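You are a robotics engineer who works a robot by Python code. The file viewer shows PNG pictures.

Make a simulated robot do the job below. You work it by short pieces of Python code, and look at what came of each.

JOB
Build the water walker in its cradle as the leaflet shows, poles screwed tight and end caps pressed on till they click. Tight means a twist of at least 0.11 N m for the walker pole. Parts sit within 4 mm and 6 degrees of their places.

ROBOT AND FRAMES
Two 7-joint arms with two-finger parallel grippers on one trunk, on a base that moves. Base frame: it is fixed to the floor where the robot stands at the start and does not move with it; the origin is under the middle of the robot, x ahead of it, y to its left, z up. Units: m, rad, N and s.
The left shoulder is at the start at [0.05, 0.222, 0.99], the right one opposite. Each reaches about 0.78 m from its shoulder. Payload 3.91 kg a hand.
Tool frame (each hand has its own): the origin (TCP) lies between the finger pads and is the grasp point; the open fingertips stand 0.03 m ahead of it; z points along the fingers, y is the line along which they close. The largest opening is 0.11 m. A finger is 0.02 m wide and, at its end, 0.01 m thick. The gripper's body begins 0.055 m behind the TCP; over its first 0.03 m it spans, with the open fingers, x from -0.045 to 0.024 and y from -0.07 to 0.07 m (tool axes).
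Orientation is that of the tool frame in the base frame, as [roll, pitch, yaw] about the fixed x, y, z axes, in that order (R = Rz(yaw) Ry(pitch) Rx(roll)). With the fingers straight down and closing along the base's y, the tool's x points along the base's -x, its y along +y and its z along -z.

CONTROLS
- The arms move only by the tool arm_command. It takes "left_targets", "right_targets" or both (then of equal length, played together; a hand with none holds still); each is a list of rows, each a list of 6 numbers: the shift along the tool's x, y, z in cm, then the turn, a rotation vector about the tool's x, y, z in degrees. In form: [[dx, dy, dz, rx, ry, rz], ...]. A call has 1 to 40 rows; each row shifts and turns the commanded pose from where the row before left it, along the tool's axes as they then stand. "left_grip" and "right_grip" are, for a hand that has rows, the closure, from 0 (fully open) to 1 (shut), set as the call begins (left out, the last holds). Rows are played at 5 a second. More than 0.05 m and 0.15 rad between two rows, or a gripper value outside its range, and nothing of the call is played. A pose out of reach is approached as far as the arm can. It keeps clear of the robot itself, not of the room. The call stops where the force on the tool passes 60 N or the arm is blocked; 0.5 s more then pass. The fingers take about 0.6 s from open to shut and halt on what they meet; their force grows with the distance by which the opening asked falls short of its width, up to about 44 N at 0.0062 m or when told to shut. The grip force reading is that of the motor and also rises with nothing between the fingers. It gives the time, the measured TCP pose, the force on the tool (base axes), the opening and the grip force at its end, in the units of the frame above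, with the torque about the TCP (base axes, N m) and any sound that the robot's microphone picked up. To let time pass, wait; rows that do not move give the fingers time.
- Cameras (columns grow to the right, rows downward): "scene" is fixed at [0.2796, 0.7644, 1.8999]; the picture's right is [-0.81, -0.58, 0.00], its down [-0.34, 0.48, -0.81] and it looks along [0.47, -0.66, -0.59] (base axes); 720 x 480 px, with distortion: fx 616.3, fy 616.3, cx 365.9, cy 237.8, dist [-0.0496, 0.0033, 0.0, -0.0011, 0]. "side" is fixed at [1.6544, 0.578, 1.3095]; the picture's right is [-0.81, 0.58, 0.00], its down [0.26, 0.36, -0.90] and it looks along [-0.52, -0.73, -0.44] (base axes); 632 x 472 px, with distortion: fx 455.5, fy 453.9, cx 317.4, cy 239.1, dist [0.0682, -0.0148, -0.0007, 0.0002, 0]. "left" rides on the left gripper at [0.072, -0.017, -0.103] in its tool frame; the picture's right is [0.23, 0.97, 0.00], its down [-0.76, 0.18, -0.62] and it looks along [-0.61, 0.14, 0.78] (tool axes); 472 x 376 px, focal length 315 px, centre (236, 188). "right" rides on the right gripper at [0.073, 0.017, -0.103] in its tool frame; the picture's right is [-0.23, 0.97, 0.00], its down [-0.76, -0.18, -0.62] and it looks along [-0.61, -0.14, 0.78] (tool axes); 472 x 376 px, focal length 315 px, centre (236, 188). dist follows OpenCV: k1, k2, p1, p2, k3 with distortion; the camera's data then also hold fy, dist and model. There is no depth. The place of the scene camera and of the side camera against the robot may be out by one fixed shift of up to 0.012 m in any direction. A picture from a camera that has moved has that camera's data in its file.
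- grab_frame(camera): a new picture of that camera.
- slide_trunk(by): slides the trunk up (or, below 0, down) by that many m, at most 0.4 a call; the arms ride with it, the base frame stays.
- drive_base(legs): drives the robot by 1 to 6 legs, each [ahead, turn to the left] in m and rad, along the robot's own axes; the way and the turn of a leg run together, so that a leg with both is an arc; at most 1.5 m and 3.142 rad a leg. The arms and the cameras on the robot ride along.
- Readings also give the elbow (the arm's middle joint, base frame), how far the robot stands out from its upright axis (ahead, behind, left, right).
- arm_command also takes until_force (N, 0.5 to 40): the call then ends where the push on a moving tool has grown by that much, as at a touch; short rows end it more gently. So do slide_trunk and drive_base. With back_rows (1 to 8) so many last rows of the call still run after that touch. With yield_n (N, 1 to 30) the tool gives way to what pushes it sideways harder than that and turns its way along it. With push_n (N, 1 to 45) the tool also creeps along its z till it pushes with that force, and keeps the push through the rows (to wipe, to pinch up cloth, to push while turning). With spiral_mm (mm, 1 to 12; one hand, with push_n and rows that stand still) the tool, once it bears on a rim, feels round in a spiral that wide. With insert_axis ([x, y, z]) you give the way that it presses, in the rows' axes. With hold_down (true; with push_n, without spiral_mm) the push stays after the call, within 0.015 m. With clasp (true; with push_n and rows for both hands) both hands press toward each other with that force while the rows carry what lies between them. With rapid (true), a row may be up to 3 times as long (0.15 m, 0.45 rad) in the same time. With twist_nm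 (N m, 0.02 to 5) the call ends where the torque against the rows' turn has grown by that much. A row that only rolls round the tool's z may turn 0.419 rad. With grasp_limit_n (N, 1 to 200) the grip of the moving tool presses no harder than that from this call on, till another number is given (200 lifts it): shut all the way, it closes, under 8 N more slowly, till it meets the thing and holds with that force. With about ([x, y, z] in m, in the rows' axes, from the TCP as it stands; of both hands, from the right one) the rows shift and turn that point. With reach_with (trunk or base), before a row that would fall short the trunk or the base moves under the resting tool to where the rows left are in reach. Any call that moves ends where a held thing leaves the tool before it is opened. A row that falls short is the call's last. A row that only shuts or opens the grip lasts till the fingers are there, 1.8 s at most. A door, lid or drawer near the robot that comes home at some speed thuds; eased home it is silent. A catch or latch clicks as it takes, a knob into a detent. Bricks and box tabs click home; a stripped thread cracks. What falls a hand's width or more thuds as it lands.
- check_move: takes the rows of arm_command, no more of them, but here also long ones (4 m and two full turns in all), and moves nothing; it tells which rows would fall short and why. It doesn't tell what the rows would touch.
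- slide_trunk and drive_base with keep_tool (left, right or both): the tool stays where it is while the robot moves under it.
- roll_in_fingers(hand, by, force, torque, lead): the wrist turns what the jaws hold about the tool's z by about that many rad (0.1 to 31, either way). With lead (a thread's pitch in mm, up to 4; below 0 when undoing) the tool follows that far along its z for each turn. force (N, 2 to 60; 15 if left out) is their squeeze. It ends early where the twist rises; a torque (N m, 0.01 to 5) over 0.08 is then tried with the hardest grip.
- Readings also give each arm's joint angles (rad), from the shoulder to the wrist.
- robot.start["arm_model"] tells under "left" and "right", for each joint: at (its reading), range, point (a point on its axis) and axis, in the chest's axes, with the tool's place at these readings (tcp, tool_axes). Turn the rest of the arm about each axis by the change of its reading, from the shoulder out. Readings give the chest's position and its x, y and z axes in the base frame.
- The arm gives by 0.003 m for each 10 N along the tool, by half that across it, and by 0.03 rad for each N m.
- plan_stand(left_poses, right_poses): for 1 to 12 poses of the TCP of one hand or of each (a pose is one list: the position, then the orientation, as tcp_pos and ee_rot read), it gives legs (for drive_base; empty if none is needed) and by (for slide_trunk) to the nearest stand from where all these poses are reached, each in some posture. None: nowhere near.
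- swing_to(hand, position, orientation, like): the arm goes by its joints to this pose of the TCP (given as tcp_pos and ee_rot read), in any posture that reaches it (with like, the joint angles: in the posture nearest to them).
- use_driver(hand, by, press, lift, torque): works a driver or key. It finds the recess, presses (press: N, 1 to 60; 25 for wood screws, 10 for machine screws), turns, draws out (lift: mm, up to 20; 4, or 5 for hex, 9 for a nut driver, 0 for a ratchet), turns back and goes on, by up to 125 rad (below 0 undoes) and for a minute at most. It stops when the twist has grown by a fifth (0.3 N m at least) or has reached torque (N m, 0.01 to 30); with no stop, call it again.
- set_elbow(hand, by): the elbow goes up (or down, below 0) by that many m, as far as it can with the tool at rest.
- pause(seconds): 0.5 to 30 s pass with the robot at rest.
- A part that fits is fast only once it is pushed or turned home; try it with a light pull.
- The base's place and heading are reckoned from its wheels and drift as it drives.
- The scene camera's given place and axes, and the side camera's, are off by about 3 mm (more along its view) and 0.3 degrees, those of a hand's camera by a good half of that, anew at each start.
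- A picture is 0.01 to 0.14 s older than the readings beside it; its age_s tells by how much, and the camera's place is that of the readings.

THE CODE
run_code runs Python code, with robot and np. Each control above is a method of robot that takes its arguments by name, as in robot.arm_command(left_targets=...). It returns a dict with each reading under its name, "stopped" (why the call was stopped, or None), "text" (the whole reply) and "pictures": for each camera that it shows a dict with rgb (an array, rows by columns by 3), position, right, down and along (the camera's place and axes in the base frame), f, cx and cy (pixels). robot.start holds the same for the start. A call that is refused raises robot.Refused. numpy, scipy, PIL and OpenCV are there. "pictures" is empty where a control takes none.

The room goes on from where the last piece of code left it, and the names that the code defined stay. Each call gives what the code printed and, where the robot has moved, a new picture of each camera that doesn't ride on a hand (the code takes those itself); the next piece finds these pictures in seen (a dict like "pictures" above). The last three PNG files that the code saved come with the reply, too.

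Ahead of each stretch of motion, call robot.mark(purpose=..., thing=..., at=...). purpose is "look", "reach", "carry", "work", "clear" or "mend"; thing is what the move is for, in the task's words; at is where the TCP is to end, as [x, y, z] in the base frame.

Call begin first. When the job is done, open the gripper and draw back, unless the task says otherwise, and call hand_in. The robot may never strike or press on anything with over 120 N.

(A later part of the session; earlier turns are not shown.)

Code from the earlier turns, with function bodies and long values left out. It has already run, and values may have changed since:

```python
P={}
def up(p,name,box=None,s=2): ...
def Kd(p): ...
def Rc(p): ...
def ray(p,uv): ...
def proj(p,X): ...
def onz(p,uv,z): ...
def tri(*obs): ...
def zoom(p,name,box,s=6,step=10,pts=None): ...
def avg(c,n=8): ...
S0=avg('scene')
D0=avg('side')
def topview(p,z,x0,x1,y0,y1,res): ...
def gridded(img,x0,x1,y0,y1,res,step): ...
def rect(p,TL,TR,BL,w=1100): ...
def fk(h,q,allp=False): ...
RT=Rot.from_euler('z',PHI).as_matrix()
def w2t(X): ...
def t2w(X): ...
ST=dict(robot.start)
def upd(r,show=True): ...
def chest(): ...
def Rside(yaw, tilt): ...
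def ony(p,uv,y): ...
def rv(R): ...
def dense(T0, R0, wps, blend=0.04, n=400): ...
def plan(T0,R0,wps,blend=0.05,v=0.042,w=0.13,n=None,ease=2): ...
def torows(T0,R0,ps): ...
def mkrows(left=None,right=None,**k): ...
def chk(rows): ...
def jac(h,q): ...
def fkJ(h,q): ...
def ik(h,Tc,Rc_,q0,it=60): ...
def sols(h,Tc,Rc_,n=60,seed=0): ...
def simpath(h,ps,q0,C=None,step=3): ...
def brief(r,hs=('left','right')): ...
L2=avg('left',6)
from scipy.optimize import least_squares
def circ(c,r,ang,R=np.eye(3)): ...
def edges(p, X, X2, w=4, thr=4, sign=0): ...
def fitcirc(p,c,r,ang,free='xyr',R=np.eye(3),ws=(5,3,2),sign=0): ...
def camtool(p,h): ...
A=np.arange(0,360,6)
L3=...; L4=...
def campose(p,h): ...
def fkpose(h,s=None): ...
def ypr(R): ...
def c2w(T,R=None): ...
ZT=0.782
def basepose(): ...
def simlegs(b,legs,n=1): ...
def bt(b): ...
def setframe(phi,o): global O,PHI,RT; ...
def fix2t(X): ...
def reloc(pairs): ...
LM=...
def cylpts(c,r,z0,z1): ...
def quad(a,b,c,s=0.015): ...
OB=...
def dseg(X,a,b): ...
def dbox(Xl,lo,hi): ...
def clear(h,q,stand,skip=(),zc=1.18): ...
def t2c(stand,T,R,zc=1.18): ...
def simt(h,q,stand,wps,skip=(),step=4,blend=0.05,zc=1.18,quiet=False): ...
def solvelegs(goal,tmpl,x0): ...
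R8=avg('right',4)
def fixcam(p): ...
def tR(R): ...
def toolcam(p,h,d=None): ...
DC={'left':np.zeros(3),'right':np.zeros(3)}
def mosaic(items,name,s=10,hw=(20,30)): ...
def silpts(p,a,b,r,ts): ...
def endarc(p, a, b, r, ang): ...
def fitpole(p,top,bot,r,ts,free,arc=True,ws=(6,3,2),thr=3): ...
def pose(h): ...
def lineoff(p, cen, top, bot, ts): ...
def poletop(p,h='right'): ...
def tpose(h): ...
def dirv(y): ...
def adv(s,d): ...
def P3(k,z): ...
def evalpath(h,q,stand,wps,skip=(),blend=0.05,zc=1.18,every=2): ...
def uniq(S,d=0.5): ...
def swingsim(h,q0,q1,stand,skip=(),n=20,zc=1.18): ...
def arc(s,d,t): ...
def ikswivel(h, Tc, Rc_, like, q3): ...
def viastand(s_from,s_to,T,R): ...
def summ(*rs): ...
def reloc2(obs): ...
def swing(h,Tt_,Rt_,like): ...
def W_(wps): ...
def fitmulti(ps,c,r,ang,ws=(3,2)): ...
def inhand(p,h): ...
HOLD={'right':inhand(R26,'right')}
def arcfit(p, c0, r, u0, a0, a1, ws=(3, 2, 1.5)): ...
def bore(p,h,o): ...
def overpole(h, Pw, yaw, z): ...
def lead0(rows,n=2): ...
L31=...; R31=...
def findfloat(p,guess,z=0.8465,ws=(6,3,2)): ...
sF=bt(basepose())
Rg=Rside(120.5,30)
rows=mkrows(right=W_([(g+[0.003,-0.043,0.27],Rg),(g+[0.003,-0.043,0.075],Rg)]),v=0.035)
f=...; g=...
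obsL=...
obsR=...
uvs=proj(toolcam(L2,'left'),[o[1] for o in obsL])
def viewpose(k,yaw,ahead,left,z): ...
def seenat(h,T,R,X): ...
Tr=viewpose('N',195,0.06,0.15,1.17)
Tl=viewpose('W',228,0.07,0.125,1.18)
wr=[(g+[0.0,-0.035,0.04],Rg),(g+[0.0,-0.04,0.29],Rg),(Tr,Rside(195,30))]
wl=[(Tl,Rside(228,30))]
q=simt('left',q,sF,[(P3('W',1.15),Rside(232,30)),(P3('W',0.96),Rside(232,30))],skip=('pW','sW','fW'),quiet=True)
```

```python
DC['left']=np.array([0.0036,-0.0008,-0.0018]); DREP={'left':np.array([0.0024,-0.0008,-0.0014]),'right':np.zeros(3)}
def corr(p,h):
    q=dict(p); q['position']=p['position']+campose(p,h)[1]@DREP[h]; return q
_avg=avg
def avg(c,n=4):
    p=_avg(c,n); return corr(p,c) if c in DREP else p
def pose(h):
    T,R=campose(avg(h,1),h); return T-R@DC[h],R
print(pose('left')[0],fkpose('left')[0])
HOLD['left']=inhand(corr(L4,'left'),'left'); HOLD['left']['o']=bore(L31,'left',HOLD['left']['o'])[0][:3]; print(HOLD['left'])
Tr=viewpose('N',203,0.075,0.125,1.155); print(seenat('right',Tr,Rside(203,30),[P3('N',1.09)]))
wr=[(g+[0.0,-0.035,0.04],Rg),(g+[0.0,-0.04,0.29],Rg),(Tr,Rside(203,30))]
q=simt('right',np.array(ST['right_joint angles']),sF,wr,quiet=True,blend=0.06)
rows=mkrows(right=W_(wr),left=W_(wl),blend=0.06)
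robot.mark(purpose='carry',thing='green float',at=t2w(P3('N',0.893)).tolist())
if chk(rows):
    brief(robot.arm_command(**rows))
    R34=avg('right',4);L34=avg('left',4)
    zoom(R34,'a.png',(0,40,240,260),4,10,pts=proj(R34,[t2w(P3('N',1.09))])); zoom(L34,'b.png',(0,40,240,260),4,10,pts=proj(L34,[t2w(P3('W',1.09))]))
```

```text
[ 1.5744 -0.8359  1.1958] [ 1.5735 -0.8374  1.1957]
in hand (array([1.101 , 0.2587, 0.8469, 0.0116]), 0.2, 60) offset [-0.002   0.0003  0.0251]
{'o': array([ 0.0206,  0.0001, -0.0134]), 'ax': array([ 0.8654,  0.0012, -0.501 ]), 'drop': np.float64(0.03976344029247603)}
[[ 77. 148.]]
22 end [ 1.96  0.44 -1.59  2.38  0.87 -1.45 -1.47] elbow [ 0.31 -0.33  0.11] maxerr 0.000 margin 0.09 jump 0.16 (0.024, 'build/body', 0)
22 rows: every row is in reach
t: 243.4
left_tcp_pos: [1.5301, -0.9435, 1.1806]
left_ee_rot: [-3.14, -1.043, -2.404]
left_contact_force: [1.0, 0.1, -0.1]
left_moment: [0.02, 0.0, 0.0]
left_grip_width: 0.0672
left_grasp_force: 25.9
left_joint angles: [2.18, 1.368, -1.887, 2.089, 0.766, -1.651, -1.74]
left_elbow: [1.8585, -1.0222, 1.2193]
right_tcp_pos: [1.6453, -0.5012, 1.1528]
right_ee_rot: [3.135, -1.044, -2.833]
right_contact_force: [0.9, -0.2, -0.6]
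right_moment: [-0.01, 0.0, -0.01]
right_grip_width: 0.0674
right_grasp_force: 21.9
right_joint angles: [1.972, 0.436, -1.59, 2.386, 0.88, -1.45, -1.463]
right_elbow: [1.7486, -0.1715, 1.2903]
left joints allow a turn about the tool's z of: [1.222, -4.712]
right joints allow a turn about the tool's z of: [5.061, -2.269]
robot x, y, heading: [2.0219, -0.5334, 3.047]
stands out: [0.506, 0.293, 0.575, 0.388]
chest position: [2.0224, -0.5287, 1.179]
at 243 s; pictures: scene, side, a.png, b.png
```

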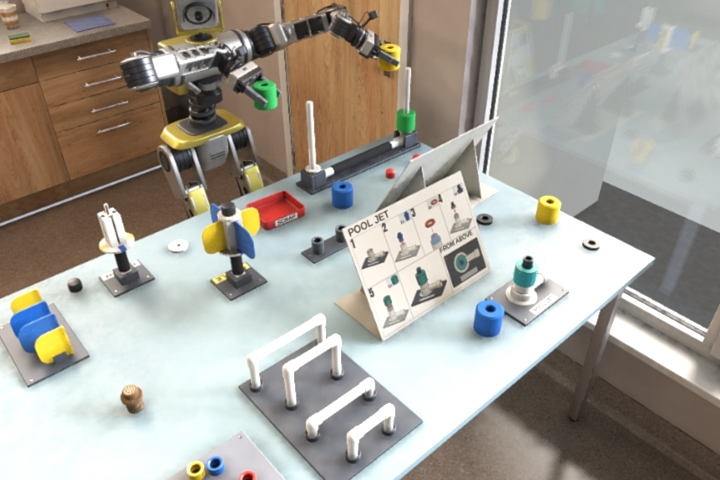

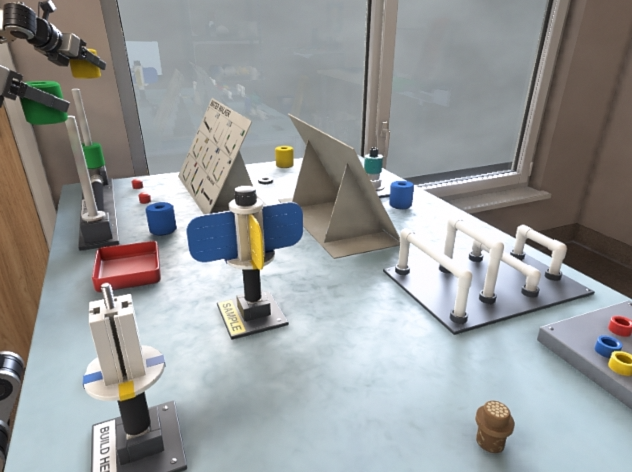

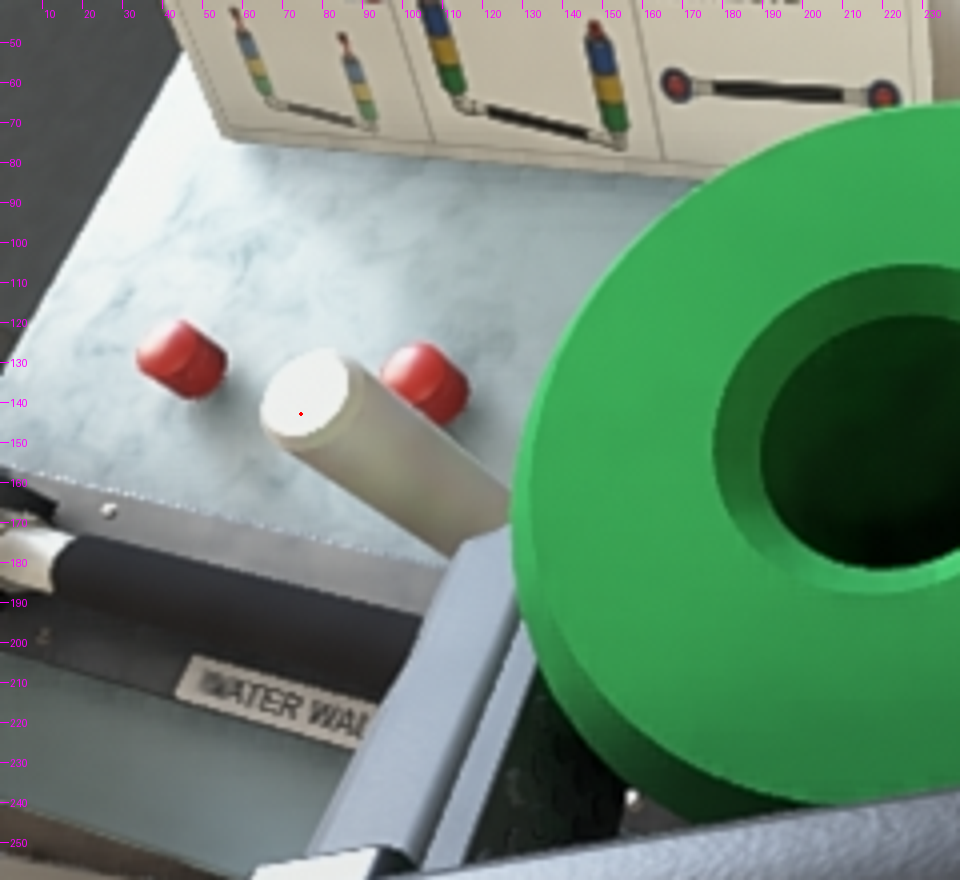

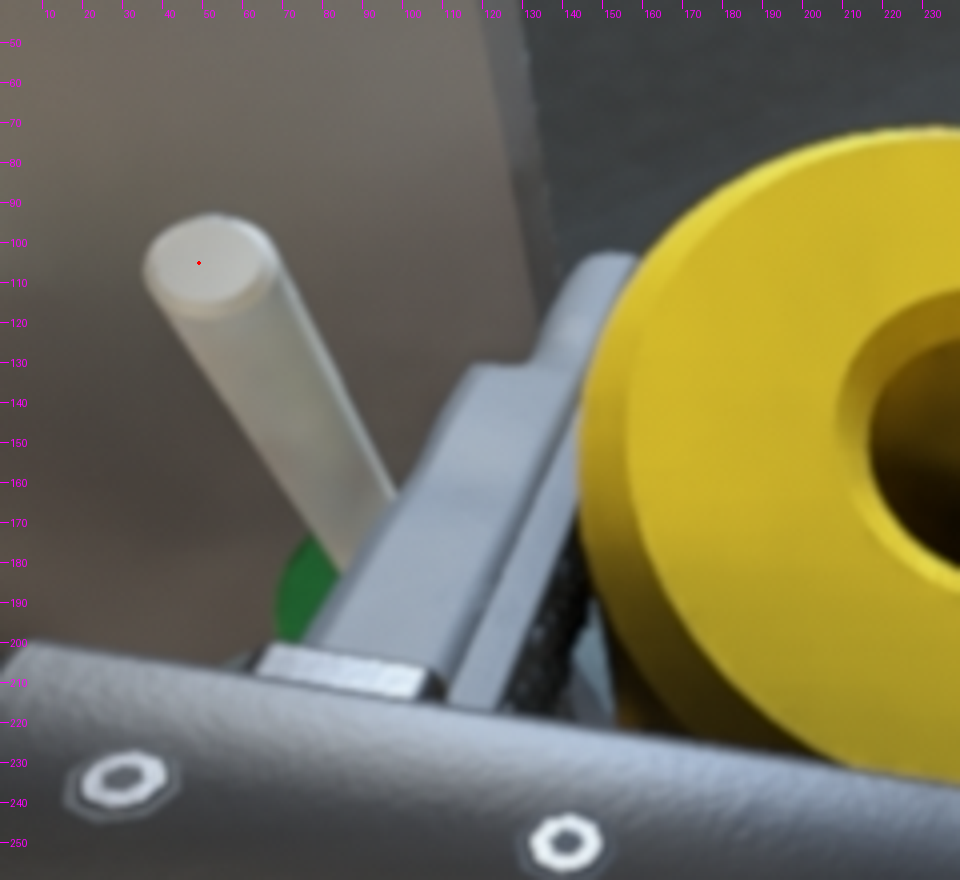

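```python
ZP=1.0925
def findtop(p,uv): 
    x=fitcirc(p,onz(p,uv,ZP),0.0087,A,free='xy',ws=(2,1.5,1.5)); print('top',x,w2t(x[0][:3])); return x[0][:3].copy()
PN=findtop(R34,(75.5,137.5)); PW=findtop(L34,(50.3,104.5)); print(np.linalg.norm(PN-PW))
HOLD['right']['o']=bore(R34,'right',HOLD['right']['o'])[0][:3]
def thread_on(h,Pw,yaw):
    zb=ZP+HOLD[h]['drop']
    T1,R1=overpole(h,Pw,yaw,zb+0.011); T0,_=pose(h)
    rows=mkrows(**{h:[([T1[0],T1[1],max(T1[2]+0.012,(T0[2]+T1[2])/2)],R1),(T1,R1)]},blend=0.02,v=0.035)
    assert chk(rows)
    r=upd(robot.arm_command(**rows),False); T,R=pose(h); print('over',(T-T1).round(4),r['stopped']); assert not r['stopped']
    T1,R1=overpole(h,Pw,yaw,zb+0.005); T2,_=overpole(h,Pw,yaw,zb-0.022)
    r=brief(robot.arm_command(**mkrows(**{h:[(T1,R1),(T2,R1)]},blend=0.002,v=0.005,ease=0),until_force=6),[h]); T,R=pose(h); print('on',(T-T2).round(4))
    return not r['stopped']
def slide_down(h,Pw,yaw,zseat):
    T,R=pose(h); Tb,R1=overpole(h,Pw,yaw,zseat+HOLD[h]['drop']+0.008); F=np.array(ST[h+'_contact_force'])
    if np.linalg.norm(F[:2])>1.5: Tb[:2]=T[:2]+F[:2]*0.0004
    rows=mkrows(**{h:[([Tb[0],Tb[1],T[2]-0.01],R1),(Tb,R1)]},v=0.022,blend=0.005); assert chk(rows)
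    r=upd(robot.arm_command(**rows),False); T,R=pose(h); print('down',(T-Tb).round(4),ST[h+'_contact_force'],r['stopped'])
    if r['stopped'] or np.linalg.norm(ST[h+'_contact_force'])>10: return False
    r=brief(robot.arm_command(**{h+'_targets':torows(T,R,[(T-[0,0,0.004*i],R) for i in range(1,7)])},until_force=4),[h]); z=pose(h)[0][2]-HOLD[h]['drop']; print('seat',z)
    return abs(z-zseat)<0.005
if thread_on('right',PN,210): print(slide_down('right',PN,210,0.853))
R35=avg('right',3); zoom(R35,'a.png',(0,0,472,280),2,20)
```

```text
top (array([ 1.6055, -0.6427,  1.0925,  0.0087]), 0.11, 60) [0.9927 0.493  1.0925]
top (array([ 1.5625, -1.0811,  1.0925,  0.0087]), 0.3, 58) [0.993  0.0524 1.0925]
0.4405480634070295
7 rows: every row is in reach
over [ 0.     -0.0005  0.0009] None
t: 247.0
right_tcp_pos: [1.6056, -0.6435, 1.1103]
right_ee_rot: [-3.137, -1.04, -2.717]
right_contact_force: [-0.6, -0.5, 0.2]
right_moment: [0.01, 0.04, -0.03]
right_grip_width: 0.0674
right_grasp_force: 22.1
right_joint angles: [1.85, 0.0, -1.679, 1.941, 0.728, -1.307, -1.491]
right_elbow: [1.7064, -0.2939, 1.2619]
right joints allow a turn about the tool's z of: [3.84, -2.094]
robot x, y, heading: [2.0219, -0.5335, 3.047]
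stands out: [0.506, 0.293, 0.575, 0.293]
chest position: [2.0224, -0.5287, 1.179]
on [ 0.0004  0.0001 -0.0006]
12 rows: every row is in reach
down [ 0.0008 -0.0014  0.0027] [-1.2, 0.8, -0.2] None
t: 251.2
right_tcp_pos: [1.6033, -0.645, 0.8945]
right_ee_rot: [-3.121, -1.039, -2.74]
right_contact_force: [0.7, 0.5, 0.3]
right_moment: [0.0, 0.03, 0.0]
right_grip_width: 0.0673
right_grasp_force: 21.4
right_joint angles: [1.428, -0.115, -2.101, 1.733, 0.187, -1.222, -1.201]
right_elbow: [1.7018, -0.3279, 1.1248]
right joints allow a turn about the tool's z of: [3.316, -2.269]
robot x, y, heading: [2.0219, -0.5335, 3.047]
stands out: [0.505, 0.293, 0.575, 0.293]
chest position: [2.024, -0.5286, 1.1802]
stopped in row 5 (right hand): the force on the tool changed by as much as was asked; the commanded pose now lies on the row's line, as far along as the tool got
seat 0.8537850630413257
True
at 251 s; pictures: scene, side, a.png
```

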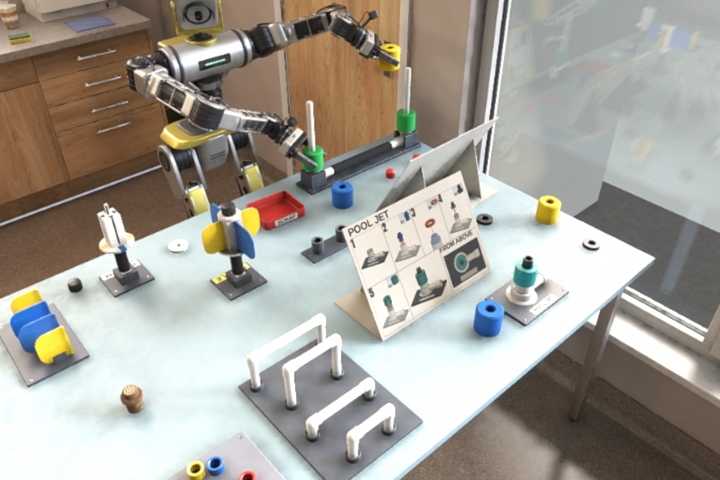

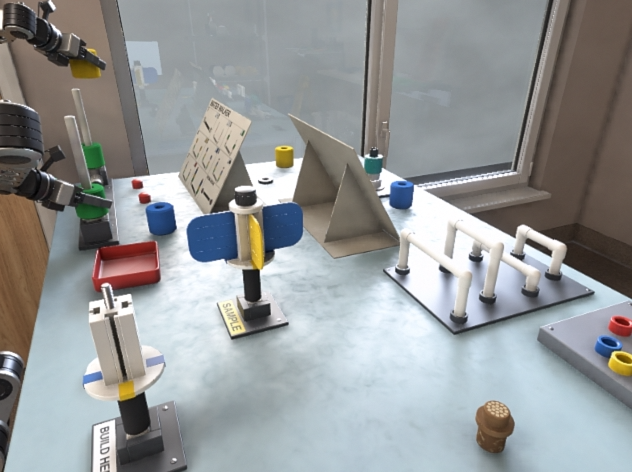

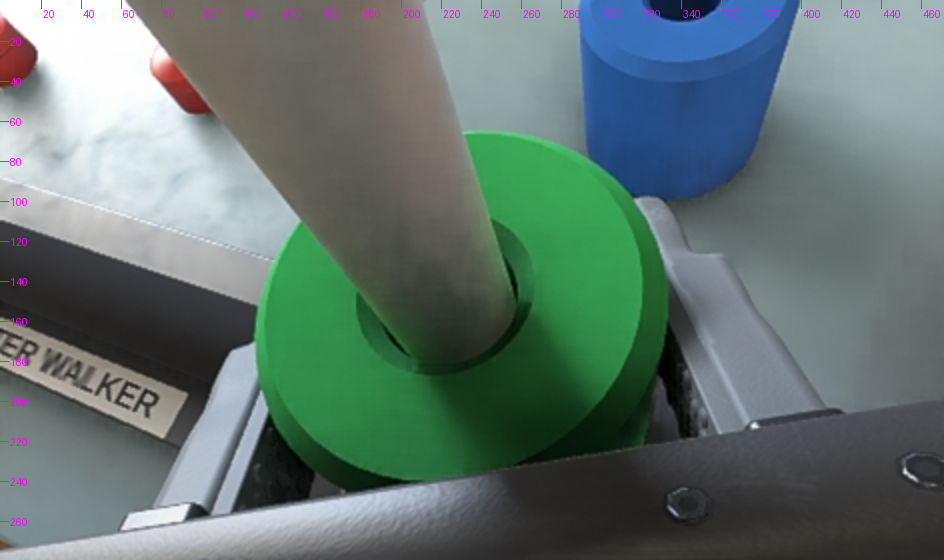

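```python
OB['fN']=cylpts(LM['N'],0.035,0.85,0.92)
def chestwp(T,yaw,tilt):
    Tw,Rw=c2w(T,Rside(yaw,tilt)); return (w2t(Tw),RT.T@Rw)
Tt,Rt=tpose('right'); wr=[(Tt-dirv(210)*0.06+[0,0,0.10],Rt),(Tt-dirv(210)*0.07+[0,0,0.23],None),chestwp([0.48,-0.17,0.0],0,30)]
q=simt('right',np.array(ST['right_joint angles']),sF,wr,skip=('fN','sN'),quiet=True,blend=0.07)
rows=lead0(mkrows(right=W_(wr),blend=0.07))
robot.mark(purpose='clear',thing='green float',at=t2w(wr[-1][0]).tolist())
if chk(rows):
    r=brief(robot.arm_command(**rows,right_grip=0),['right'])
    L36=avg('left',3); PW=findtop(L36,tuple(proj(L36,PW)[0]))
    robot.mark(purpose='carry',thing='yellow float',at=[PW[0],PW[1],0.96])
    if not r['stopped'] and thread_on('left',PW,230): print(slide_down('left',PW,230,0.921))
L37=avg('left',3); zoom(L37,'a.png',(0,0,472,280),2,20)
```

```text
16 end [ 1.88  0.92 -1.53  2.26  0.87 -1.44 -1.76] elbow [ 0.24 -0.45  0.06] maxerr 0.000 margin 0.18 jump 0.13 (0.027, 'pN/cam', 0)
18 rows: every row is in reach
t: 255.5
right_tcp_pos: [1.5625, -0.3181, 1.182]
right_ee_rot: [3.14, -1.051, 3.051]
right_contact_force: [0.2, -1.4, 0.6]
right_moment: [-0.01, -0.01, -0.04]
right_grip_width: 0.1101
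right_grasp_force: 0.0
right_joint angles: [1.85, 0.902, -1.491, 2.262, 0.867, -1.47, -1.766]
right_elbow: [1.8217, -0.0618, 1.2359]
right joints allow a turn about the tool's z of: [5.585, -1.396]
robot x, y, heading: [2.0219, -0.5335, 3.047]
stands out: [0.509, 0.293, 0.575, 0.504]
chest position: [2.0239, -0.5285, 1.1803]
top (array([ 1.5624, -1.0817,  1.0925,  0.0087]), 0.32, 59) [0.993  0.0519 1.0925]
7 rows: every row is in reach
over [-0.0008  0.0012 -0.0027] None
t: 259.1
left_tcp_pos: [1.5614, -1.0851, 1.1115]
left_ee_rot: [3.141, -1.05, -2.364]
left_contact_force: [0.4, 0.4, -0.3]
left_moment: [0.01, 0.01, 0.0]
left_grip_width: 0.0672
left_grasp_force: 25.7
left_joint angles: [2.126, 1.756, -1.957, 1.979, 0.6, -1.279, -1.977]
left_elbow: [1.9548, -1.043, 1.1539]
left joints allow a turn about the tool's z of: [1.047, -5.236]
robot x, y, heading: [2.0219, -0.5335, 3.047]
stands out: [0.509, 0.293, 0.648, 0.504]
chest position: [2.0238, -0.5285, 1.1801]
on [-0.0021 -0.002   0.0012]
9 rows: every row is in reach
down [ 0.003   0.0012 -0.0005] [-2.3, -2.3, 0.5] None
t: 262.4
left_tcp_pos: [1.5634, -1.0816, 0.9646]
left_ee_rot: [3.138, -1.052, -2.37]
left_contact_force: [-0.5, -0.7, 1.5]
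left_moment: [-0.01, 0.09, 0.03]
left_grip_width: 0.0672
left_grasp_force: 25.9
left_joint angles: [1.784, 1.682, -2.18, 1.913, 0.237, -1.019, -1.44]
left_elbow: [1.9426, -1.0429, 1.1611]
left joints allow a turn about the tool's z of: [1.571, -4.538]
robot x, y, heading: [2.0219, -0.5334, 3.047]
stands out: [0.509, 0.293, 0.645, 0.504]
chest position: [2.0239, -0.5285, 1.1803]
stopped in row 3 (left hand): the force on the tool changed by as much as was asked; the commanded pose now lies on the row's line, as far along as the tool got
seat 0.9236107262815617
True
at 262 s; pictures: scene, side, a.png
```

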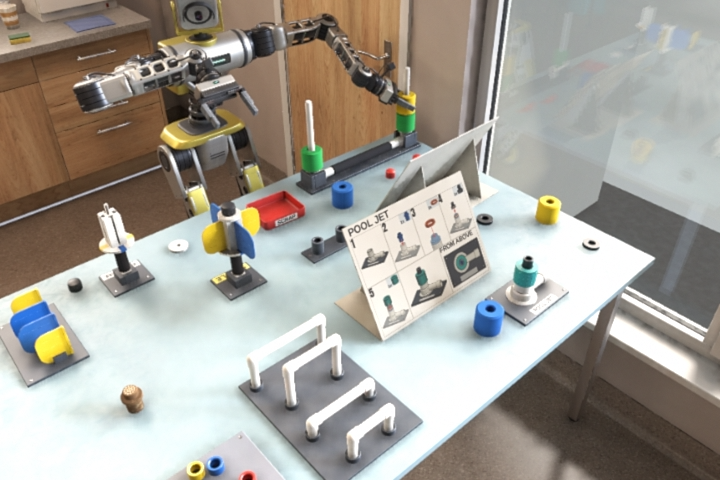

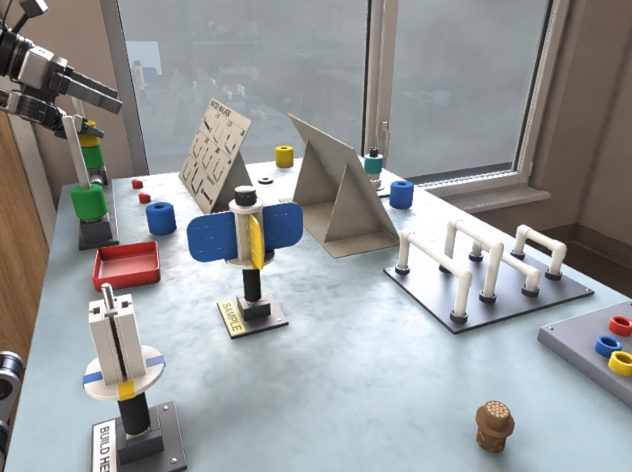

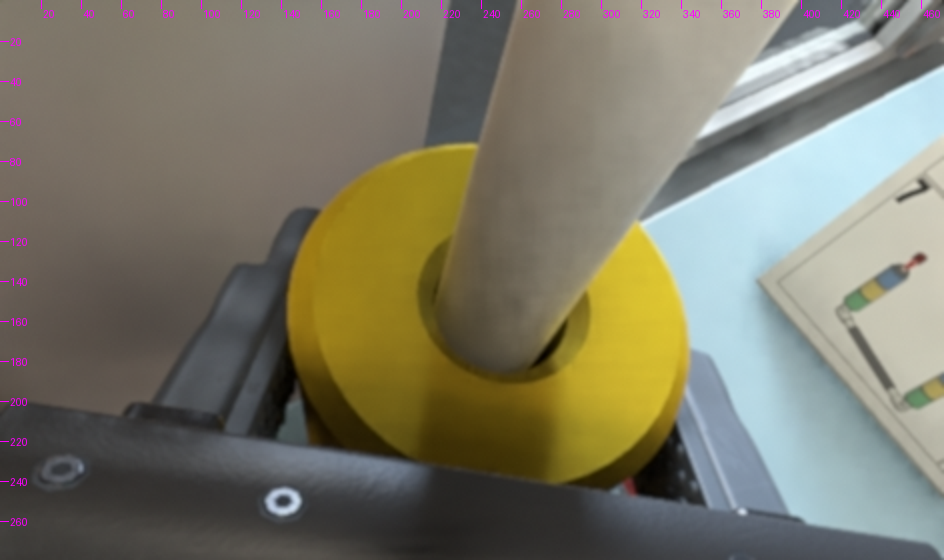

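```python
OB['fW']=cylpts(LM['W'],0.035,0.85,0.993)
Tt,Rt=tpose('left'); wl=[(Tt-dirv(230)*0.04+[0,0,0.10],Rt),(Tt-dirv(230)*0.04+[0,0,0.21],Rt),chestwp([0.48,0.19,0.0],0,30)]
q=simt('left',np.array(ST['left_joint angles']),sF,wl,skip=('fW','sW'),step=2,blend=0.06)
rows=lead0(mkrows(left=W_(wl),blend=0.06))
robot.mark(purpose='clear',thing='yellow float',at=t2w(wl[-1][0]).tolist())
if chk(rows):
    r=brief(robot.arm_command(**rows,left_grip=0),['left'])
legs=[[-0.10,-1.64],[1.05,0],[1.02,1.66],[0.62,0],[0.62,1.0]]
tb=np.array([bt(b) for b in simlegs(basepose(),legs,10)]); print(tb[9::10])
for c in [(0,1.68),(1.1,1.68)]: print(np.linalg.norm(tb[:,:2]-c,axis=1).min())
print([min(clear(h,np.array(ST[h+'_joint angles']),s) for s in tb) for h in('left','right')])
```

```text
0 [ 1.8   1.71 -2.15  1.95  0.26 -1.05 -1.49] e 0.000 [ 0.03  0.52 -0.02] (0.03, 'pW/body')
   2 [ 1.88  1.81 -1.98  2.11  0.41 -1.2  -1.72] e 0.000 [ 0.    0.52 -0.02] (0.034, 'pW/fing')
   4 [ 1.98  1.82 -1.77  2.16  0.62 -1.38 -1.94] e 0.000 [ 0.    0.52 -0.02] (0.039, 'pW/fing')
   6 [ 2.05  1.71 -1.67  2.22  0.77 -1.5  -2.01] e 0.000 [ 0.03  0.52 -0.01] (0.07, 'pW/fing')
   8 [ 2.06  1.59 -1.67  2.32  0.83 -1.51 -1.94] e 0.000 [0.06 0.52 0.01] (0.105, 'pW/fing')
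   10 [ 2.05  1.41 -1.68  2.36  0.87 -1.48 -1.85] e 0.000 [0.11 0.51 0.03] (0.135, 'pN/body')
   12 [ 2.03  1.2  -1.67  2.35  0.9  -1.43 -1.79] e 0.000 [0.16 0.49 0.05] (0.099, 'pN/body')
   14 [ 2.    1.02 -1.66  2.29  0.9  -1.37 -1.76] e 0.000 [0.21 0.47 0.07] (0.08, 'pN/block')
16 end [ 2.    0.99 -1.66  2.27  0.9  -1.35 -1.76] elbow [0.22 0.46 0.07] maxerr 0.000 margin 0.15 jump 0.13 (0.03, 'pW/body', 0)
18 rows: every row is in reach
t: 266.7
left_tcp_pos: [1.5269, -0.673, 1.1828]
left_ee_rot: [3.132, -1.045, 3.067]
left_contact_force: [-0.6, 0.8, 0.7]
left_moment: [0.02, 0.0, 0.01]
left_grip_width: 0.1097
left_grasp_force: 0.0
left_joint angles: [1.976, 0.984, -1.625, 2.262, 0.908, -1.367, -1.773]
left_elbow: [1.7643, -0.9661, 1.2508]
left joints allow a turn about the tool's z of: [1.571, -5.585]
robot x, y, heading: [2.0219, -0.5335, 3.047]
stands out: [0.512, 0.293, 0.519, 0.503]
chest position: [2.0239, -0.5287, 1.1805]
[[  1.4592   0.5828  86.4087]
 [  1.5249   1.6307  86.4087]
 [  0.8954   2.2834 181.5197]
 [  0.2756   2.267  181.5197]
 [ -0.2384   1.9682 238.8155]]
0.3740431219699561
0.4261103549080489
[(0.081, 'pN/upper'), (0.196, 'sample/fing')]
at 267 s; pictures: scene, side
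```

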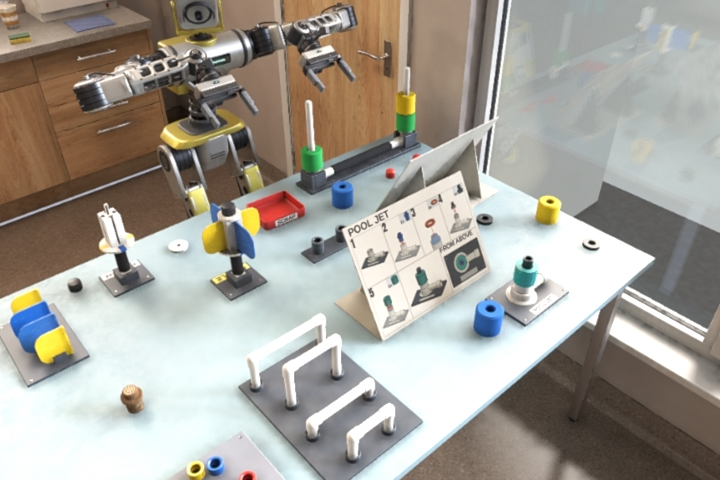

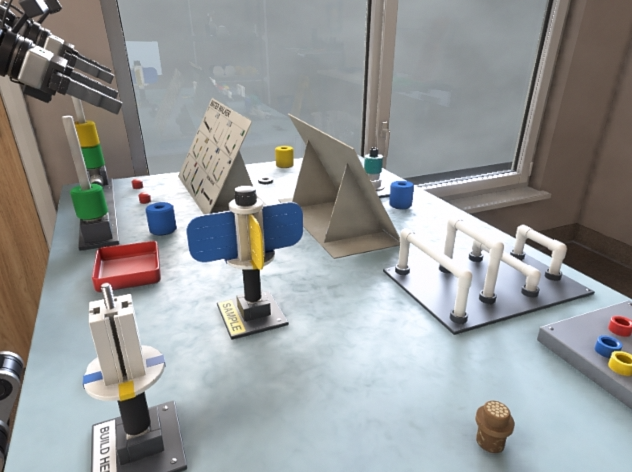

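```python
legs=[[-0.10,-1.64],[1.08,0],[1.02,1.66],[0.70,0],[0.76,1.25]]
tb=np.array([bt(b) for b in simlegs(basepose(),legs,10)]); print(tb[9::10])
robot.mark(purpose='reach',thing='yellow float',at=t2w(P3('YF',0.82)).tolist())
brief(robot.drive_base(legs=legs),[]); print(bt(basepose()))
LM['box']=fix2t([0.9537,0.2711,0.8127]); LM['hp2']=w2t(onz(R31,(38,43.5),0.786)); LM['box2']=w2t(onz(R31,(50,15),0.806)); LM['hp3']=w2t(onz(R31,(50,190.5),0.786)); print(LM['hp2'],LM['box2'],LM['hp3'],LM['box'])
L38=avg('left',3);R38=avg('right',3)
zoom(L38,'a.png',(0,0,472,280),3,20,pts=proj(L38,[t2w(LM[k]) for k in ['hp2','box2','box']])); zoom(R38,'b.png',(0,0,472,280),2,20)
```

```text
[[  1.4592   0.5828  86.4087]
 [  1.5268   1.6606  86.4087]
 [  0.8973   2.3134 181.5197]
 [  0.1975   2.2948 181.5197]
 [ -0.3682   1.8634 253.1394]]
t: 288.7
robot x, y, heading: [0.4081, 0.7617, -1.902]
stands out: [0.512, 0.293, 0.519, 0.504]
chest position: [0.4058, 0.7614, 1.1784]
cut short: leg 3, 5
[  -0.3392    1.7724 -103.4591]
[0.0576 1.1672 0.786 ] [0.0465 1.2416 0.806 ] [0.4071 0.9216 0.786 ] [0.282  1.24   0.8057]
at 289 s; pictures: scene, side, a.png, b.png
```

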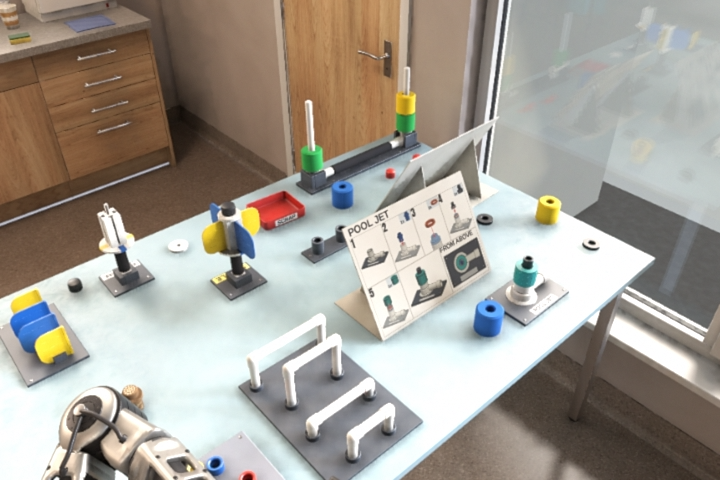

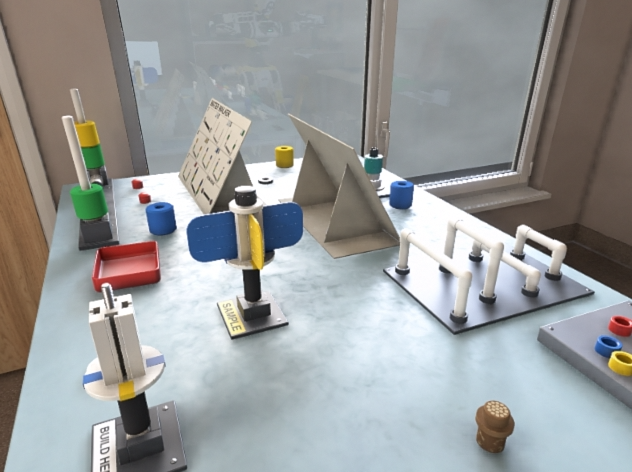

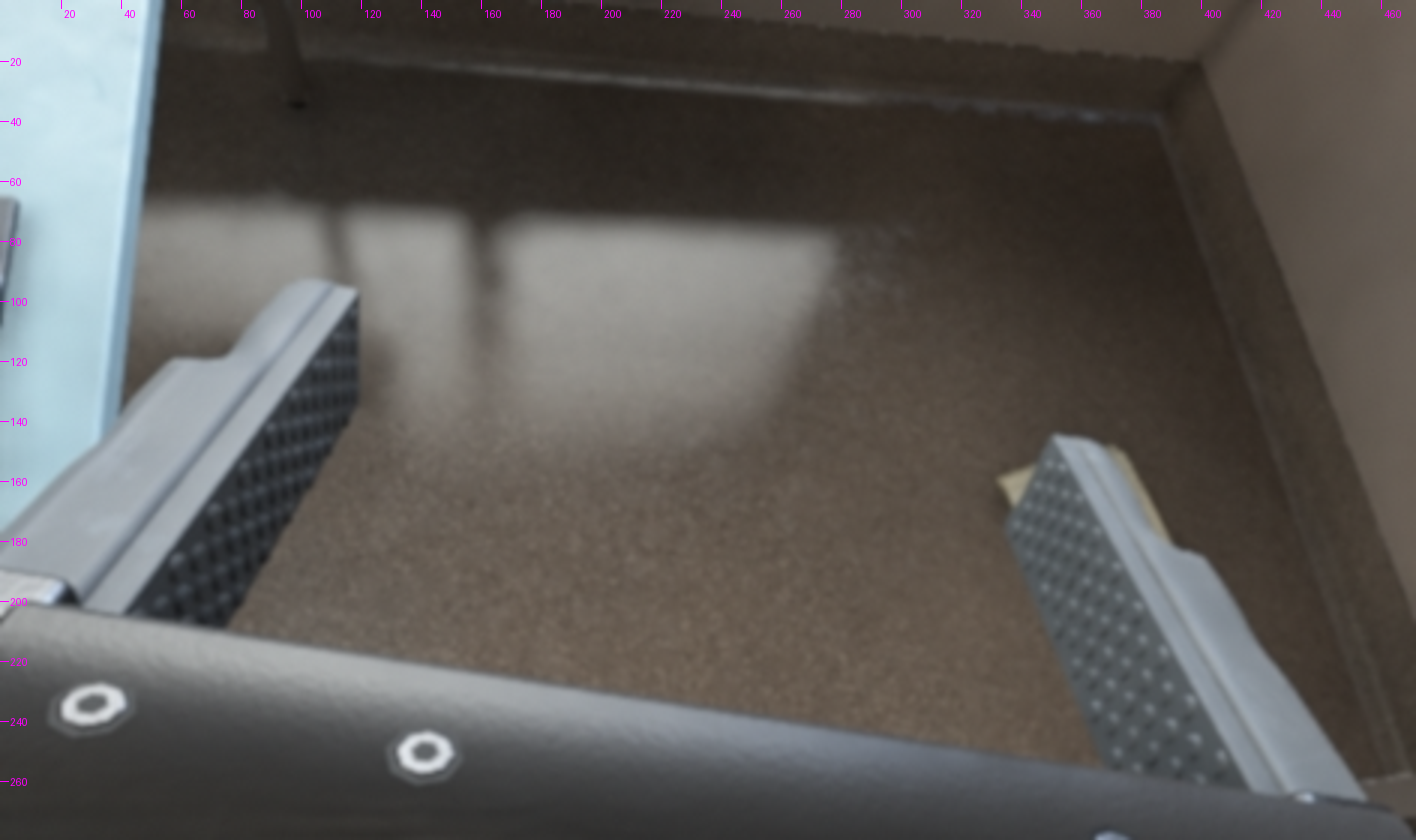

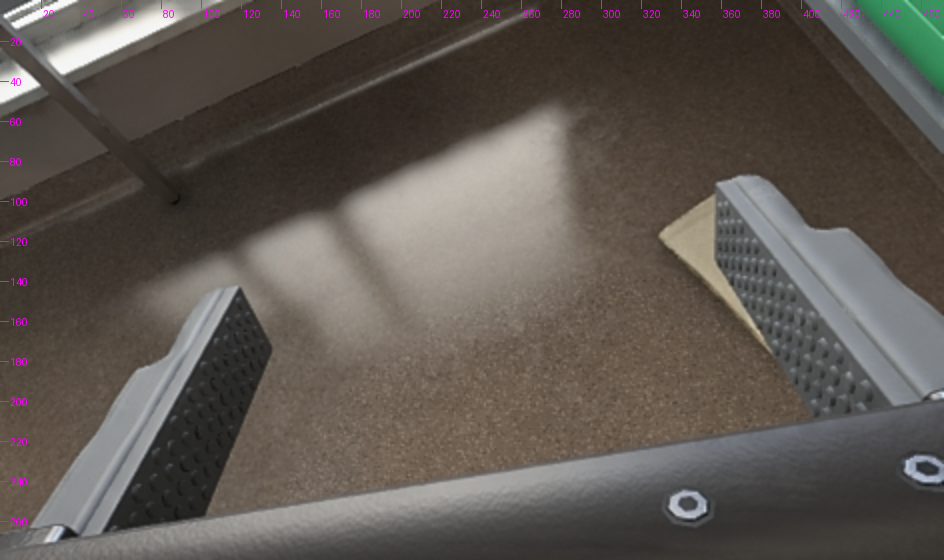

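```python
LM['leg']=np.array([0.068,0.04,0]);LM['hp4']=np.array([0.0576,0.920,0.786])
reloc2([(L38,(98.5,33),LM['leg']),(R38,(86,99),LM['leg']),(L38,(5,66),LM['hp4'])])
for n,p,uv,z in[('edge',L38,(48,5),ZT),('edge',L38,(34,140),ZT),('mat',L38,(332,159),0),('mat',R38,(329,117),0),('mat2',R38,(385,175),0),('corner',L38,(386,41),0),('wall',L38,(460,255),0),('wall',R38,(470,95),0),('wallb',L38,(200,28),0),('sill',R38,(0,56),0.62)]: print(n,w2t(onz(p,uv,z)))
print(w2t(tri((L38,(332,159)),(R38,(329,117)))[0]))
print('sill',[fix2t(onz(D0,(550,194),z)) for z in(0.55,0.6,0.65)],[fix2t(onz(S0,(700,398),z)) for z in(0.55,0.6,0.65)])
sN=np.array([-0.27,0.51,-13])
legs,tb=solvelegs(sN,lambda x:[[x[0],x[1]],[0.45,x[2]]],[1.0,0.3,1.3]); print(tb[::2].round(2))
print([min(clear(h,np.array(ST[h+'_joint angles']),s) for s in tb) for h in('left','right')])
gy=P3('YF',0.821);Ry=Rside(-20,30); gb=P3('BN',0.821);Rb=Rside(-15,30)
q=simt('right',np.array(ST['right_joint angles']),sN,[(gy-dirv(-20)*0.06+[0,0,0.08],Ry),(gy,Ry)],skip=('YF',),quiet=True)
q=simt('left',np.array(ST['left_joint angles']),sN,[(gb-dirv(-15)*0.03+[0,0,0.09],Rb),(gb,Rb)],skip=('BN',),quiet=True)
```

```text
res [-0.7  0.1  2.1  2.5  0.  -0.9] shift [-0.0478 -0.0435  0.0144] base [  -0.2951    1.8197 -104.2858]
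edge [0.0008 0.7667 0.782 ]
edge [0.0021 1.067  0.782 ]
mat [-1.0429  0.7581  0.    ]
mat [-1.0372  0.7532  0.    ]
mat2 [-1.1075  1.1079  0.    ]
corner [-1.6193 -0.0452  0.    ]
wall [-1.6063  1.2914  0.    ]
wall [-1.5985  0.9321  0.    ]
wallb [-0.4463 -0.0411  0.    ]
sill [0.0305 0.3536 0.62  ]
[-1.0281  0.7677  0.024 ]
sill [array([-0.895 ,  0.2547,  0.543 ]), array([-0.7768,  0.3493,  0.593 ]), array([-0.6587,  0.4439,  0.643 ])] [array([-0.2913,  0.1567,  0.543 ]), array([-0.2984,  0.2092,  0.593 ]), array([-0.3055,  0.2618,  0.643 ])]
[[0.992, 0.087], [0.45, 1.506]] [[-0.498, 0.849, -99.291], [-0.27, 0.51, -13.0]]
[[  -0.32    1.72 -103.79]
 [  -0.36    1.53 -102.79]
 [  -0.41    1.34 -101.79]
 [  -0.45    1.14 -100.79]
 [  -0.48    0.95  -99.79]
 [  -0.5     0.8   -90.66]
 [  -0.49    0.72  -73.4 ]
 [  -0.45    0.63  -56.15]
 [  -0.39    0.57  -38.89]
 [  -0.31    0.52  -21.63]]
[(0.196, 'leafJ/fing'), (0.09, 'wall/upper')]
13 end [ 1.13  0.51 -1.72  0.86  0.06 -0.44 -1.43] elbow [ 0.29 -0.35 -0.12] maxerr 0.000 margin 0.25 jump 0.23 (0.079, 'wall/upper', 3)
12 end [ 0.93  0.87 -1.96  2.12 -0.43 -1.32 -1.22] elbow [ 0.21  0.44 -0.13] maxerr 0.011 margin 0.00 jump 0.21 (0.053, 'jet/fing', 11)
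at 289 s; pictures: none, as the robot has not moved
```

```python
sN=np.array([-0.29,0.55,3])
legs,tb=solvelegs(sN,lambda x:[[x[0],x[1]],[0.42,x[2]]],[1.0,0.3,1.3]); print(tb[:,0].min())
print([min(clear(h,np.array(ST[h+'_joint angles']),s) for s in tb) for h in('left','right')])
Ry=Rside(-26,30);Rb=Rside(-15,30)
q=simt('right',np.array(ST['right_joint angles']),sN,[(gy-dirv(-26)*0.06+[0,0,0.08],Ry),(gy,Ry)],skip=('YF',),quiet=True)
q=simt('left',np.array(ST['left_joint angles']),sN,[(gb-dirv(-15)*0.04+[0,0,0.09],Rb),(gb,Rb)],skip=('BN',),quiet=True)
brief(robot.drive_base(legs=legs),[]); print(bt(basepose()))
L39=avg('left',4);R39=avg('right',4)
zoom(L39,'a.png',(0,0,472,280),3,20,pts=proj(L39,[t2w(LM[k]) for k in ['hp3','hp4','BN','hp']])); zoom(R39,'b.png',(0,0,472,280),3,20,pts=proj(R39,[t2w(LM[k]) for k in ['YF','W1','W2']]))
```

```text
[[1.02, 0.041], [0.42, 1.831]] [[-0.526, 0.826, -101.926], [-0.29, 0.55, 3.0]]
-0.5312762998710631
[(0.243, 'jet/fing'), (0.131, 'wall/upper')]
15 end [ 1.11  0.91 -1.8   1.02  0.02 -0.54 -1.17] elbow [ 0.23 -0.44 -0.09] maxerr 0.000 margin 0.23 jump 0.21 (0.123, 'wall/fing', 14)
12 end [ 1.17  0.39 -2.09  1.84 -0.2  -1.19 -1.21] elbow [ 0.31  0.32 -0.12] maxerr 0.000 margin 0.11 jump 0.15 (0.053, 'jet/fing', 11)
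t: 298.6
robot x, y, heading: [0.312, -0.4914, 0.018]
stands out: [0.512, 0.293, 0.519, 0.504]
chest position: [0.313, -0.4938, 1.1788]
cut short: leg 2
[-0.2823  0.5612  5.8971]
at 299 s; pictures: scene, side, a.png, b.png
```

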